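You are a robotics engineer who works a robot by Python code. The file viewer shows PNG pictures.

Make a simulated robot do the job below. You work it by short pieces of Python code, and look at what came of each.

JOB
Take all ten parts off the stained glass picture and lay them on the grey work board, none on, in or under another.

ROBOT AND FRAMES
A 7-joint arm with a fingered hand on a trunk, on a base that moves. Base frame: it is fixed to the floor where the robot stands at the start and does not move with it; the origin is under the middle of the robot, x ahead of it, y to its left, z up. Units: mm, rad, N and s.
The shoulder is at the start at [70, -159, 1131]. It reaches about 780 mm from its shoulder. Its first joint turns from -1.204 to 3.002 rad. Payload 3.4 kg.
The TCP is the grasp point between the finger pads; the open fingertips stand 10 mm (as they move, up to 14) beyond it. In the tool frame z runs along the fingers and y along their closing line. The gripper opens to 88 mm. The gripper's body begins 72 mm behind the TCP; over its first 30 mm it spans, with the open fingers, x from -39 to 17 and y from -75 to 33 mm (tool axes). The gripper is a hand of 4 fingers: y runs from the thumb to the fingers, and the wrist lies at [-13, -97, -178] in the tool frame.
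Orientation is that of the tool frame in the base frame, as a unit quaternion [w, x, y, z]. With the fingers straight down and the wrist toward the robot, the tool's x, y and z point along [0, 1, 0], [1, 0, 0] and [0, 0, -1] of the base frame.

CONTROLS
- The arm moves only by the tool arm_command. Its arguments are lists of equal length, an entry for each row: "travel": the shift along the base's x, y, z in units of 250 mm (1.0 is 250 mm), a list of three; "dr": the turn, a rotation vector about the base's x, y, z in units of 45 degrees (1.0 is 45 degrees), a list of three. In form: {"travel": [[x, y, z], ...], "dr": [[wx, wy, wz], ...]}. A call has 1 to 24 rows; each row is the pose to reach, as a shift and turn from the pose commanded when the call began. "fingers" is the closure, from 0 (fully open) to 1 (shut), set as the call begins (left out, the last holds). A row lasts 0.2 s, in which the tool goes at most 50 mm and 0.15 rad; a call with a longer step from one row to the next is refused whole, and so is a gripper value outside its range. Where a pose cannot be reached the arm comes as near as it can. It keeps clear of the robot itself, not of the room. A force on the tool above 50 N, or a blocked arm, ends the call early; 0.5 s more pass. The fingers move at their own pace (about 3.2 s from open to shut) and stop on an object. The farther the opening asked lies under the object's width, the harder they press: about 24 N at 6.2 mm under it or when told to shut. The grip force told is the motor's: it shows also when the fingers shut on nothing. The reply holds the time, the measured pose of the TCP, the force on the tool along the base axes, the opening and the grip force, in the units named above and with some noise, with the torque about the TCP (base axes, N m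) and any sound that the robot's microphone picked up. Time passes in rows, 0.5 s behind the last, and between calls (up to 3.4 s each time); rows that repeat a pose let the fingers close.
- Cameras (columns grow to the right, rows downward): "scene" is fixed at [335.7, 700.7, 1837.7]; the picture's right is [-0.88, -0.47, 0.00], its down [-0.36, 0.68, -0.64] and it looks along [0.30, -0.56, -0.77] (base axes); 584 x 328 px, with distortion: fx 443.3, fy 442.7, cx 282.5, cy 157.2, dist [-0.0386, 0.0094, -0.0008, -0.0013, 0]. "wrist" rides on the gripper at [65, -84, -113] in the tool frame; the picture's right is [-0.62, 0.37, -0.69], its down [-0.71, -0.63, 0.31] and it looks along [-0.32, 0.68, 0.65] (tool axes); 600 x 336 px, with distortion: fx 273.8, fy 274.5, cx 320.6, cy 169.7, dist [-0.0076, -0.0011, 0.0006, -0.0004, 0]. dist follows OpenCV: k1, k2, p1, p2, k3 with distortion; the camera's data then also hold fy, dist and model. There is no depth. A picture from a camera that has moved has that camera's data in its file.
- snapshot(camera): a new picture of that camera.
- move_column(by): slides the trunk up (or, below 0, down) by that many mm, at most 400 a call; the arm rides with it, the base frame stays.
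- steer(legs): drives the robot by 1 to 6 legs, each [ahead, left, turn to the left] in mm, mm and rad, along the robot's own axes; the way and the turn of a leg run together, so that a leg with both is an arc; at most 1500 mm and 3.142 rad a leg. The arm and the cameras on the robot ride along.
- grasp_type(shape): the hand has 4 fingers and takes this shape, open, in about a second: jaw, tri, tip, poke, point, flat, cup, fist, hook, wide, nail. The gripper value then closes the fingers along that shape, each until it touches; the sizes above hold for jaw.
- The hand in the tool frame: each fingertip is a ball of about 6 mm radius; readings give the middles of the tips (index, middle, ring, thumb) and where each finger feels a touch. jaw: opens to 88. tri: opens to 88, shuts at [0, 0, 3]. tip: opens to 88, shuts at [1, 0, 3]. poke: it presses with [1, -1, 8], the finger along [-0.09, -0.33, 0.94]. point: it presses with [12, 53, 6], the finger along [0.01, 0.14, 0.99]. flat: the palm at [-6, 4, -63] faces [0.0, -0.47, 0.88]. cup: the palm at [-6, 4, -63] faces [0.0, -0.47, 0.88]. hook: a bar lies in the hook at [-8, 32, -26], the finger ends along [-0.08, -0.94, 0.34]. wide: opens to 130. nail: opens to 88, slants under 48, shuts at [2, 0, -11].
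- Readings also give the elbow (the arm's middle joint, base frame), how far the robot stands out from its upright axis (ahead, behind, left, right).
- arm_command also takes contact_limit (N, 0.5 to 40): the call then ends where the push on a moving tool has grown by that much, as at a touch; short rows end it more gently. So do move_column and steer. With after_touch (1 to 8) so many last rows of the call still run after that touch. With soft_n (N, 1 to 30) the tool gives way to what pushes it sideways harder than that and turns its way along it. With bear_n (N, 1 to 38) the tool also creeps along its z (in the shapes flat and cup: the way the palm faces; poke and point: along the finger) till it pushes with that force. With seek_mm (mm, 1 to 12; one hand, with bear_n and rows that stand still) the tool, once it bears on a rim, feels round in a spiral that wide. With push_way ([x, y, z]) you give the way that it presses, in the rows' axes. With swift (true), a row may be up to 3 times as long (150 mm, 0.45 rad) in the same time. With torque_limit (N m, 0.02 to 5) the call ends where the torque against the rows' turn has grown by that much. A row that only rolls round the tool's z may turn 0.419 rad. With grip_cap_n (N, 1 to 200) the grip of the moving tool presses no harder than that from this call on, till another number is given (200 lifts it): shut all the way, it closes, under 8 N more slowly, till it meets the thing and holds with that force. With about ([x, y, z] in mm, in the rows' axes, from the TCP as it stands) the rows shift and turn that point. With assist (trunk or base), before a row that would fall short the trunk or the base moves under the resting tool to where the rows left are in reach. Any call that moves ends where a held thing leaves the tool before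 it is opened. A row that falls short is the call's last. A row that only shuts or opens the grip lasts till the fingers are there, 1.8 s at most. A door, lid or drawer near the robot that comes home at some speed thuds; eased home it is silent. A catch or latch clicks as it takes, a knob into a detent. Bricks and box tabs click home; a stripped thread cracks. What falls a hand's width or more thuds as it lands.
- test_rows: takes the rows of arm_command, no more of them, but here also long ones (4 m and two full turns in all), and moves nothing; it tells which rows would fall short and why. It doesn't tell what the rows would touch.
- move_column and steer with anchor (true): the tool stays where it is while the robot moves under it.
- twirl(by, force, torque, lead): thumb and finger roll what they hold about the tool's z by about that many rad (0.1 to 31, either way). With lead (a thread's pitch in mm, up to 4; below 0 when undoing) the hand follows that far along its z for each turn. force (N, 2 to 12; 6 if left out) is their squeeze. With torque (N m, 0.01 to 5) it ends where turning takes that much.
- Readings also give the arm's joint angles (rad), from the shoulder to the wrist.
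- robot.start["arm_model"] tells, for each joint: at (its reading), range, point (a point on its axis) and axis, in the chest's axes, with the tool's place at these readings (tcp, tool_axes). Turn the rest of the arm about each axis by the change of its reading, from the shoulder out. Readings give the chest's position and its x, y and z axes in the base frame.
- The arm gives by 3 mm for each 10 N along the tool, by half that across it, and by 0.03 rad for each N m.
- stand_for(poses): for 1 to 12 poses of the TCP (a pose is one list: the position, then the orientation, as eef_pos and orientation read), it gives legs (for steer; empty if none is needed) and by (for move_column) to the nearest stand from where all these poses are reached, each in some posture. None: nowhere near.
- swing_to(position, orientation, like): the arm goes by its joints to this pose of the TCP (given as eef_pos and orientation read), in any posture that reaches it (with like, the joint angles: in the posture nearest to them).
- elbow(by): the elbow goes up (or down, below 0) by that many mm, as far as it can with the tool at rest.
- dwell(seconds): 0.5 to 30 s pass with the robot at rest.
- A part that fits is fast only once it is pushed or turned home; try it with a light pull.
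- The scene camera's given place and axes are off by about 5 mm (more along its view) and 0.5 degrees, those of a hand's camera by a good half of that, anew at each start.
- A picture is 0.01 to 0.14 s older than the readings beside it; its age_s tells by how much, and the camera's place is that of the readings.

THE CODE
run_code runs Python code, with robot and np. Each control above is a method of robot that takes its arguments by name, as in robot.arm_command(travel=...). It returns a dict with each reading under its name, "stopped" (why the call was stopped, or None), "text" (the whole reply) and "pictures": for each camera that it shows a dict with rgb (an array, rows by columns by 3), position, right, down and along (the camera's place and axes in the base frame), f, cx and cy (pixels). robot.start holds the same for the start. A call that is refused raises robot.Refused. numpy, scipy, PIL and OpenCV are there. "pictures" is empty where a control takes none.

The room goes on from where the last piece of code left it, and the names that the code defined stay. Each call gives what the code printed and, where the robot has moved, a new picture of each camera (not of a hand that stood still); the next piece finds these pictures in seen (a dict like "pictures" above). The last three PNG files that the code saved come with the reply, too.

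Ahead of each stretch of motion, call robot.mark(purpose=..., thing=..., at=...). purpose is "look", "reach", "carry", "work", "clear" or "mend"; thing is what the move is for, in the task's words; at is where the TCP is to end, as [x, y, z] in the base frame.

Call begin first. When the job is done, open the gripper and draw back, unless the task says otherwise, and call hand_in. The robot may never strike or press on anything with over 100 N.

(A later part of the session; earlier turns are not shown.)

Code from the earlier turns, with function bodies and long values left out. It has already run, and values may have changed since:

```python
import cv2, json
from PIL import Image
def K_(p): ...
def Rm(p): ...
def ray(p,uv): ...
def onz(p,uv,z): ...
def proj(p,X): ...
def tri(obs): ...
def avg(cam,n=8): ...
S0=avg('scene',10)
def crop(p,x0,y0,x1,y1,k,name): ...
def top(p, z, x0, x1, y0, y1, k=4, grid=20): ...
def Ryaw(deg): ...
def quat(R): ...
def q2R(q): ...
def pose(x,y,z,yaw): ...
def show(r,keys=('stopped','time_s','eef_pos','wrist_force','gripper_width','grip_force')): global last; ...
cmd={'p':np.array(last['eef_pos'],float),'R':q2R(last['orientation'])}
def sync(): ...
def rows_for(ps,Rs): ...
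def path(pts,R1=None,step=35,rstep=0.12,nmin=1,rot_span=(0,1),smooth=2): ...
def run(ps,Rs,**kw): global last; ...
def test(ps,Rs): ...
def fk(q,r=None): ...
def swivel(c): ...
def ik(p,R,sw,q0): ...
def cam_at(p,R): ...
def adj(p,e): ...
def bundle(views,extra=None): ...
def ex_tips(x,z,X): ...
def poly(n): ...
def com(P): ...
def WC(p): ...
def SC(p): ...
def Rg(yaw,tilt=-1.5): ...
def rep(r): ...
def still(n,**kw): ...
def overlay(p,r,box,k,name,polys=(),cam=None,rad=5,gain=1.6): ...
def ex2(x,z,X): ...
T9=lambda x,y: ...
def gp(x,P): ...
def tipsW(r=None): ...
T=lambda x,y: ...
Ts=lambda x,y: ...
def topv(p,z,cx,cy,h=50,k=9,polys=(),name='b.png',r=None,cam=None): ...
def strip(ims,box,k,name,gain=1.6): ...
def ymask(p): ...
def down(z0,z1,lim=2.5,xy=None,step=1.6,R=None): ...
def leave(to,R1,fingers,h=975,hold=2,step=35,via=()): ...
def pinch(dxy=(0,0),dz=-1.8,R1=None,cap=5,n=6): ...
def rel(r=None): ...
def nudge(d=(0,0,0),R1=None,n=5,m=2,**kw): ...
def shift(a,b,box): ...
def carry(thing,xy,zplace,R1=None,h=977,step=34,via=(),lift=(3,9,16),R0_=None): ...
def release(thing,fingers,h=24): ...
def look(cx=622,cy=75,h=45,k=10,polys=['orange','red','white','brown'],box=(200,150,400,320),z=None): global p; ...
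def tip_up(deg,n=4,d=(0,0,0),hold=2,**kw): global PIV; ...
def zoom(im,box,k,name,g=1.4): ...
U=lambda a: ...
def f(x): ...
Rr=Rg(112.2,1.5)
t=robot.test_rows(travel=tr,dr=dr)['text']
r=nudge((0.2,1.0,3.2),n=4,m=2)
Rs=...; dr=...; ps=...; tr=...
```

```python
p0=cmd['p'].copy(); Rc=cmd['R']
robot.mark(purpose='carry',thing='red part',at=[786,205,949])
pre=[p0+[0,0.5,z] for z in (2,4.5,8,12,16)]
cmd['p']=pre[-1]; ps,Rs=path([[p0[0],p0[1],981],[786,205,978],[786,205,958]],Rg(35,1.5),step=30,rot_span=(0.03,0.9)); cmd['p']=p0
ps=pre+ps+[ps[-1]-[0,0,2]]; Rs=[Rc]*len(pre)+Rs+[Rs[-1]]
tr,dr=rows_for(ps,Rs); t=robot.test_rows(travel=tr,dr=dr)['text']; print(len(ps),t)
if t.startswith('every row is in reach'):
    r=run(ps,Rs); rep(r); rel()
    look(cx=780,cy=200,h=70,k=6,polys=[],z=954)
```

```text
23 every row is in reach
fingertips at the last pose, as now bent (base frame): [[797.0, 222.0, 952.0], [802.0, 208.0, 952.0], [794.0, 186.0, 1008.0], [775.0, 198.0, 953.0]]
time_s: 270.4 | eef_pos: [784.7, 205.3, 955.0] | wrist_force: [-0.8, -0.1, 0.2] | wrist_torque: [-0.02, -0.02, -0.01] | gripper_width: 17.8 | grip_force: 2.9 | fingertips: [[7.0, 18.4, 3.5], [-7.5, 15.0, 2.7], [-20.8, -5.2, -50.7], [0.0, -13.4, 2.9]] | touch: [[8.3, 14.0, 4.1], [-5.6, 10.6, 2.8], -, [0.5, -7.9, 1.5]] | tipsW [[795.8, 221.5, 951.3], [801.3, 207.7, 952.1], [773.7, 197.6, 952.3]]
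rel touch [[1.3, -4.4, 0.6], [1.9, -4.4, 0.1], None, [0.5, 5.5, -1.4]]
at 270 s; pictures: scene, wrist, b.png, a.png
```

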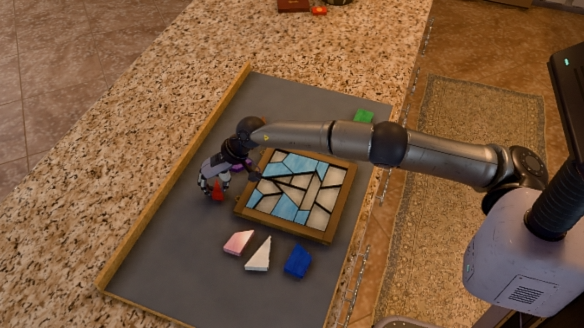

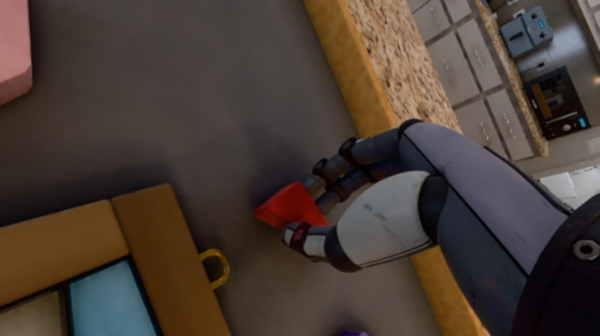

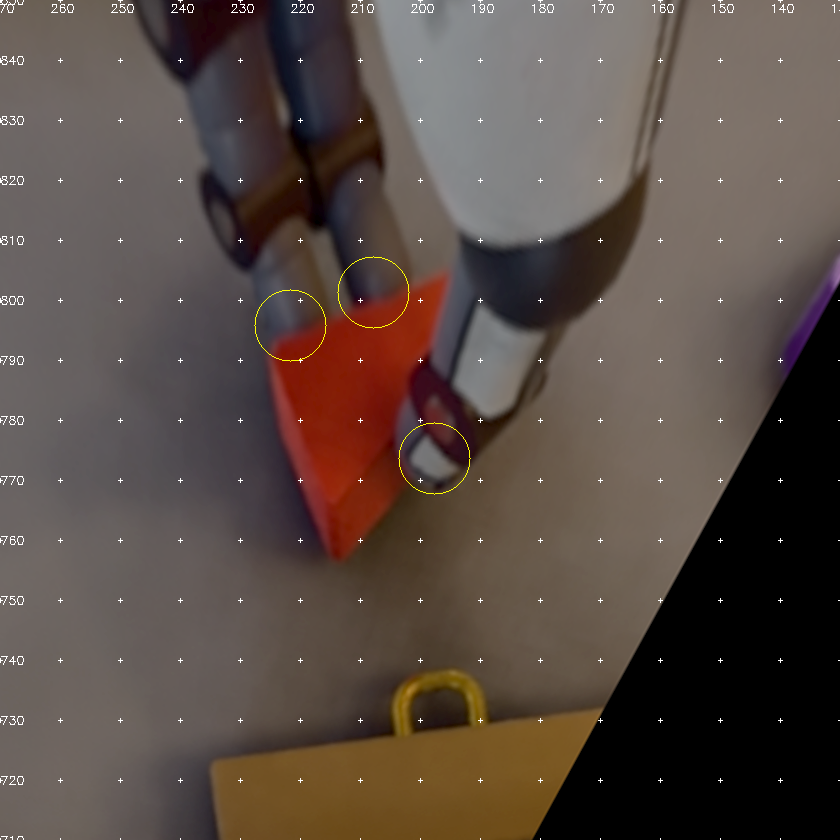

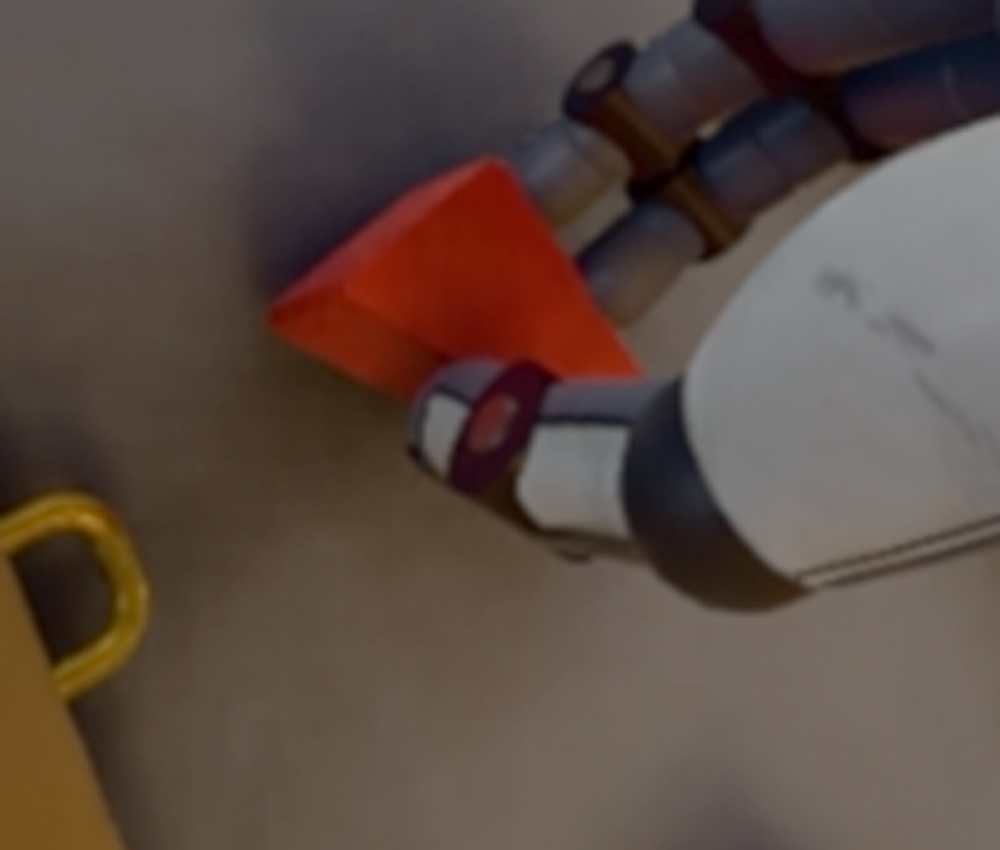

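```python
r=down(953,943,2); rep(r); rel()
if r['stopped']:
    r=release('red part',(88-31)/88,h=24); rep(r)
    ps,Rs=path([[778,203,1010],[640,170,1090]],None,step=38)
    tr,dr=rows_for(ps,Rs); t=robot.test_rows(travel=tr,dr=dr)['text']; print(len(ps),t)
    if t.startswith('every row is in reach'):
        robot.mark(purpose='clear',thing='red part',at=[640,170,1090])
        r=run(ps,Rs,fingers=0.0); rep(r)
s=avg('scene',8); p=avg('wrist',6)
im=top(SC(s),946,400,960,-330,470,1.25,50); Image.fromarray((255*(im/255.)**(1/1.3)).astype(np.uint8)).save('c.png')
zoom(p['rgb'],(0,0,600,336),2,'a.png',1.3)
```

```text
time_s: 272.2 | eef_pos: [784.4, 206.6, 948.9] | wrist_force: [0.8, -0.4, 2.4] | wrist_torque: [0.02, -0.01, -0.01] | gripper_width: 18.0 | grip_force: 3.2 | fingertips: [[7.0, 18.4, 3.5], [-7.5, 15.0, 2.7], [-20.8, -5.2, -50.7], [-0.2, -13.0, 2.0]] | touch: [[8.0, 14.0, 4.0], [-5.9, 10.6, 2.9], -, [2.0, -8.1, 2.0]] | stopped in row 6: the force on the tool changed by as much as was asked; the commanded pose now lies on the row's line, as far along as the tool got | tipsW [[795.5, 222.8, 945.2], [801.0, 209.0, 946.0], [773.8, 199.0, 947.1]]
rel touch [[1.0, -4.4, 0.5], [1.6, -4.4, 0.2], None, [2.2, 4.9, 0.0]]
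time_s: 274.5 | eef_pos: [785.5, 206.3, 973.7] | wrist_force: [0.5, 0.5, 0.8] | wrist_torque: [0.04, -0.03, -0.02] | gripper_width: 30.1 | grip_force: 0.2 | fingertips: [[6.7, 20.7, 3.3], [-8.4, 21.5, 2.3], [-20.9, -5.7, -46.1], [0.7, -21.8, 2.6]] | tipsW [[798.6, 223.6, 970.1], [807.9, 211.7, 971.1], [767.2, 194.4, 971.4]]
7 every row is in reach
fingertips at the last pose, as now bent (base frame): [[654.0, 187.0, 1086.0], [663.0, 174.0, 1087.0], [649.0, 149.0, 1137.0], [623.0, 156.0, 1088.0]]
time_s: 277.2 | eef_pos: [640.9, 170.4, 1091.5] | wrist_force: [0.7, 0.7, 0.1] | wrist_torque: [0.0, -0.04, -0.01] | gripper_width: 81.9 | grip_force: 0.1 | fingertips: [[7.5, 47.7, 3.0], [-6.8, 50.3, 3.3], [-20.9, -5.7, -46.1], [0.6, -50.8, 0.9]] | tipsW [[675.8, 203.7, 1087.6], [686.0, 193.4, 1087.2], [598.8, 142.0, 1091.6]]
at 281 s; pictures: scene, wrist, c.png, a.png
```

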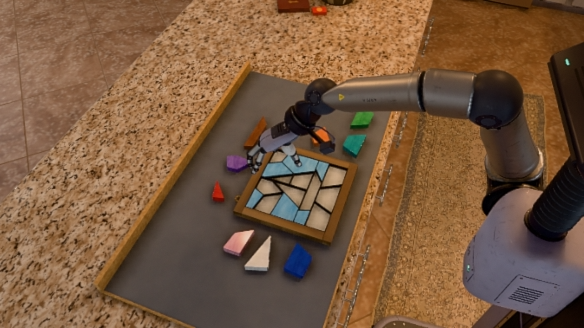

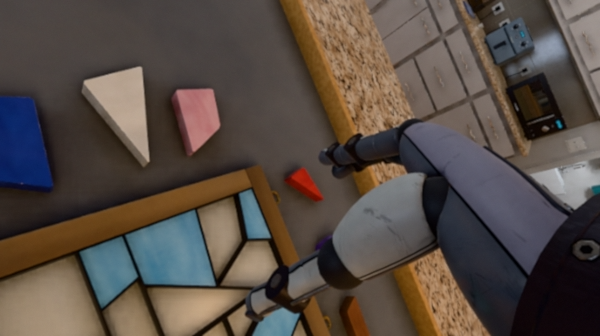

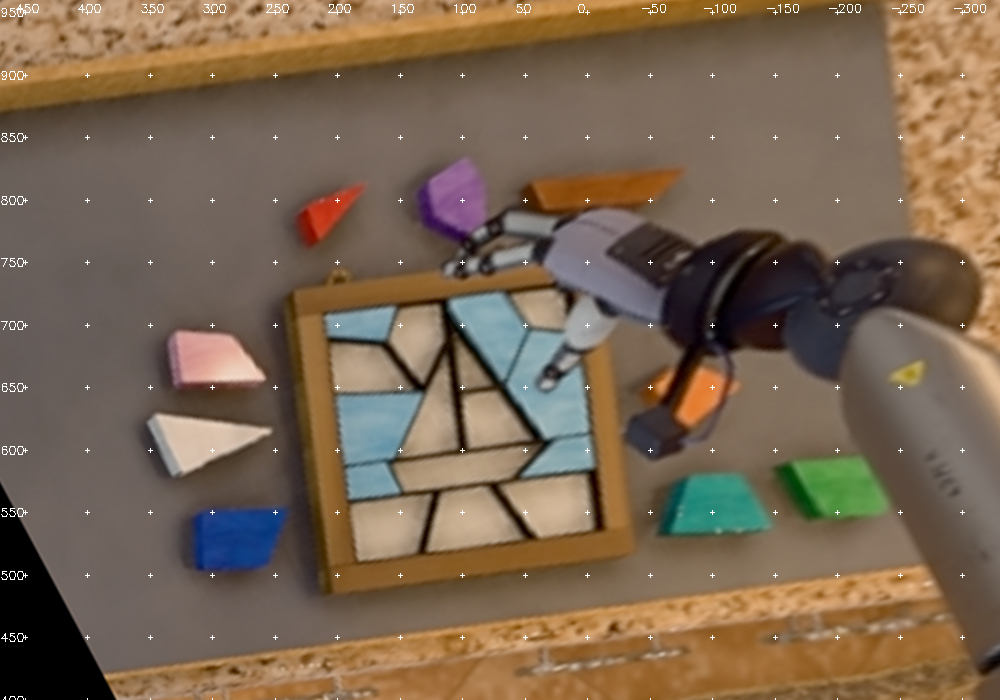

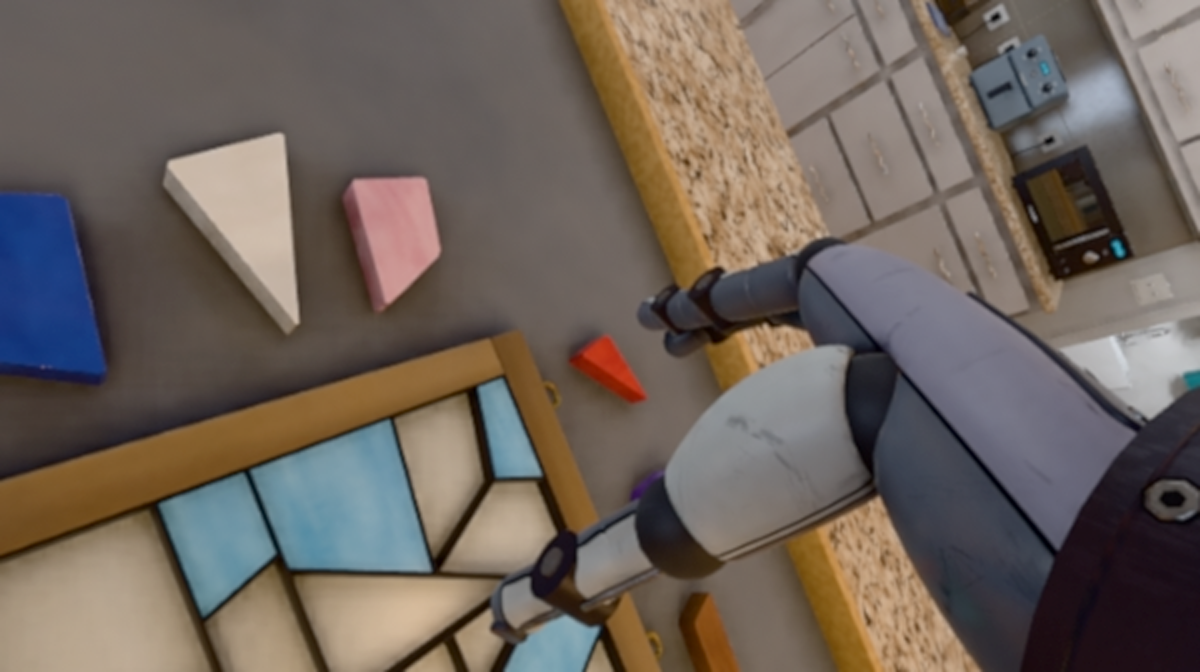

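```python
a=S0['rgb'] if isinstance(S0,dict) else S0
im=np.vstack([a,s['rgb']]); Image.fromarray(cv2.resize(im,None,fx=1.7,fy=1.7,interpolation=cv2.INTER_CUBIC)).save('a.png')
```

```text
at 281 s; pictures: a.png
```

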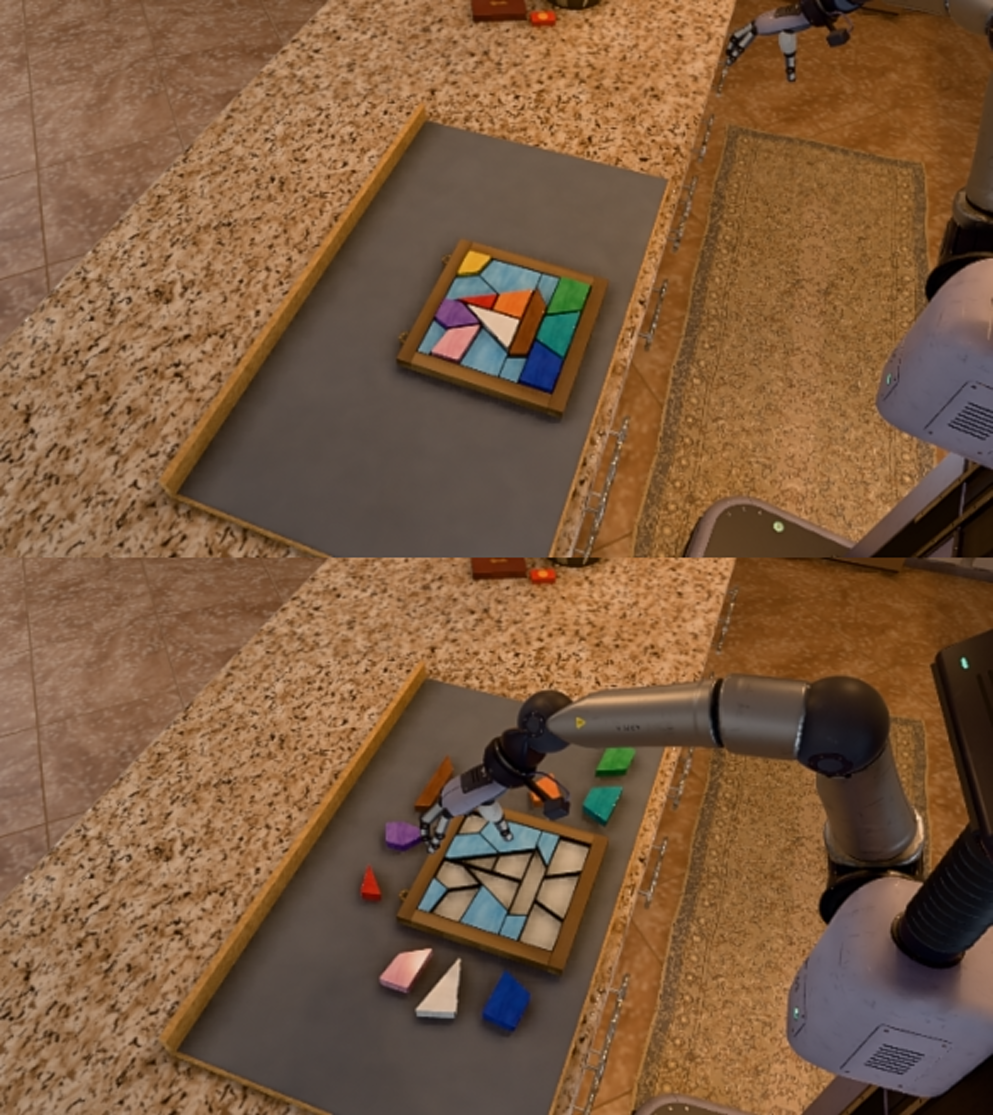

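Request:
hand_in()

```text
Handed in.
```

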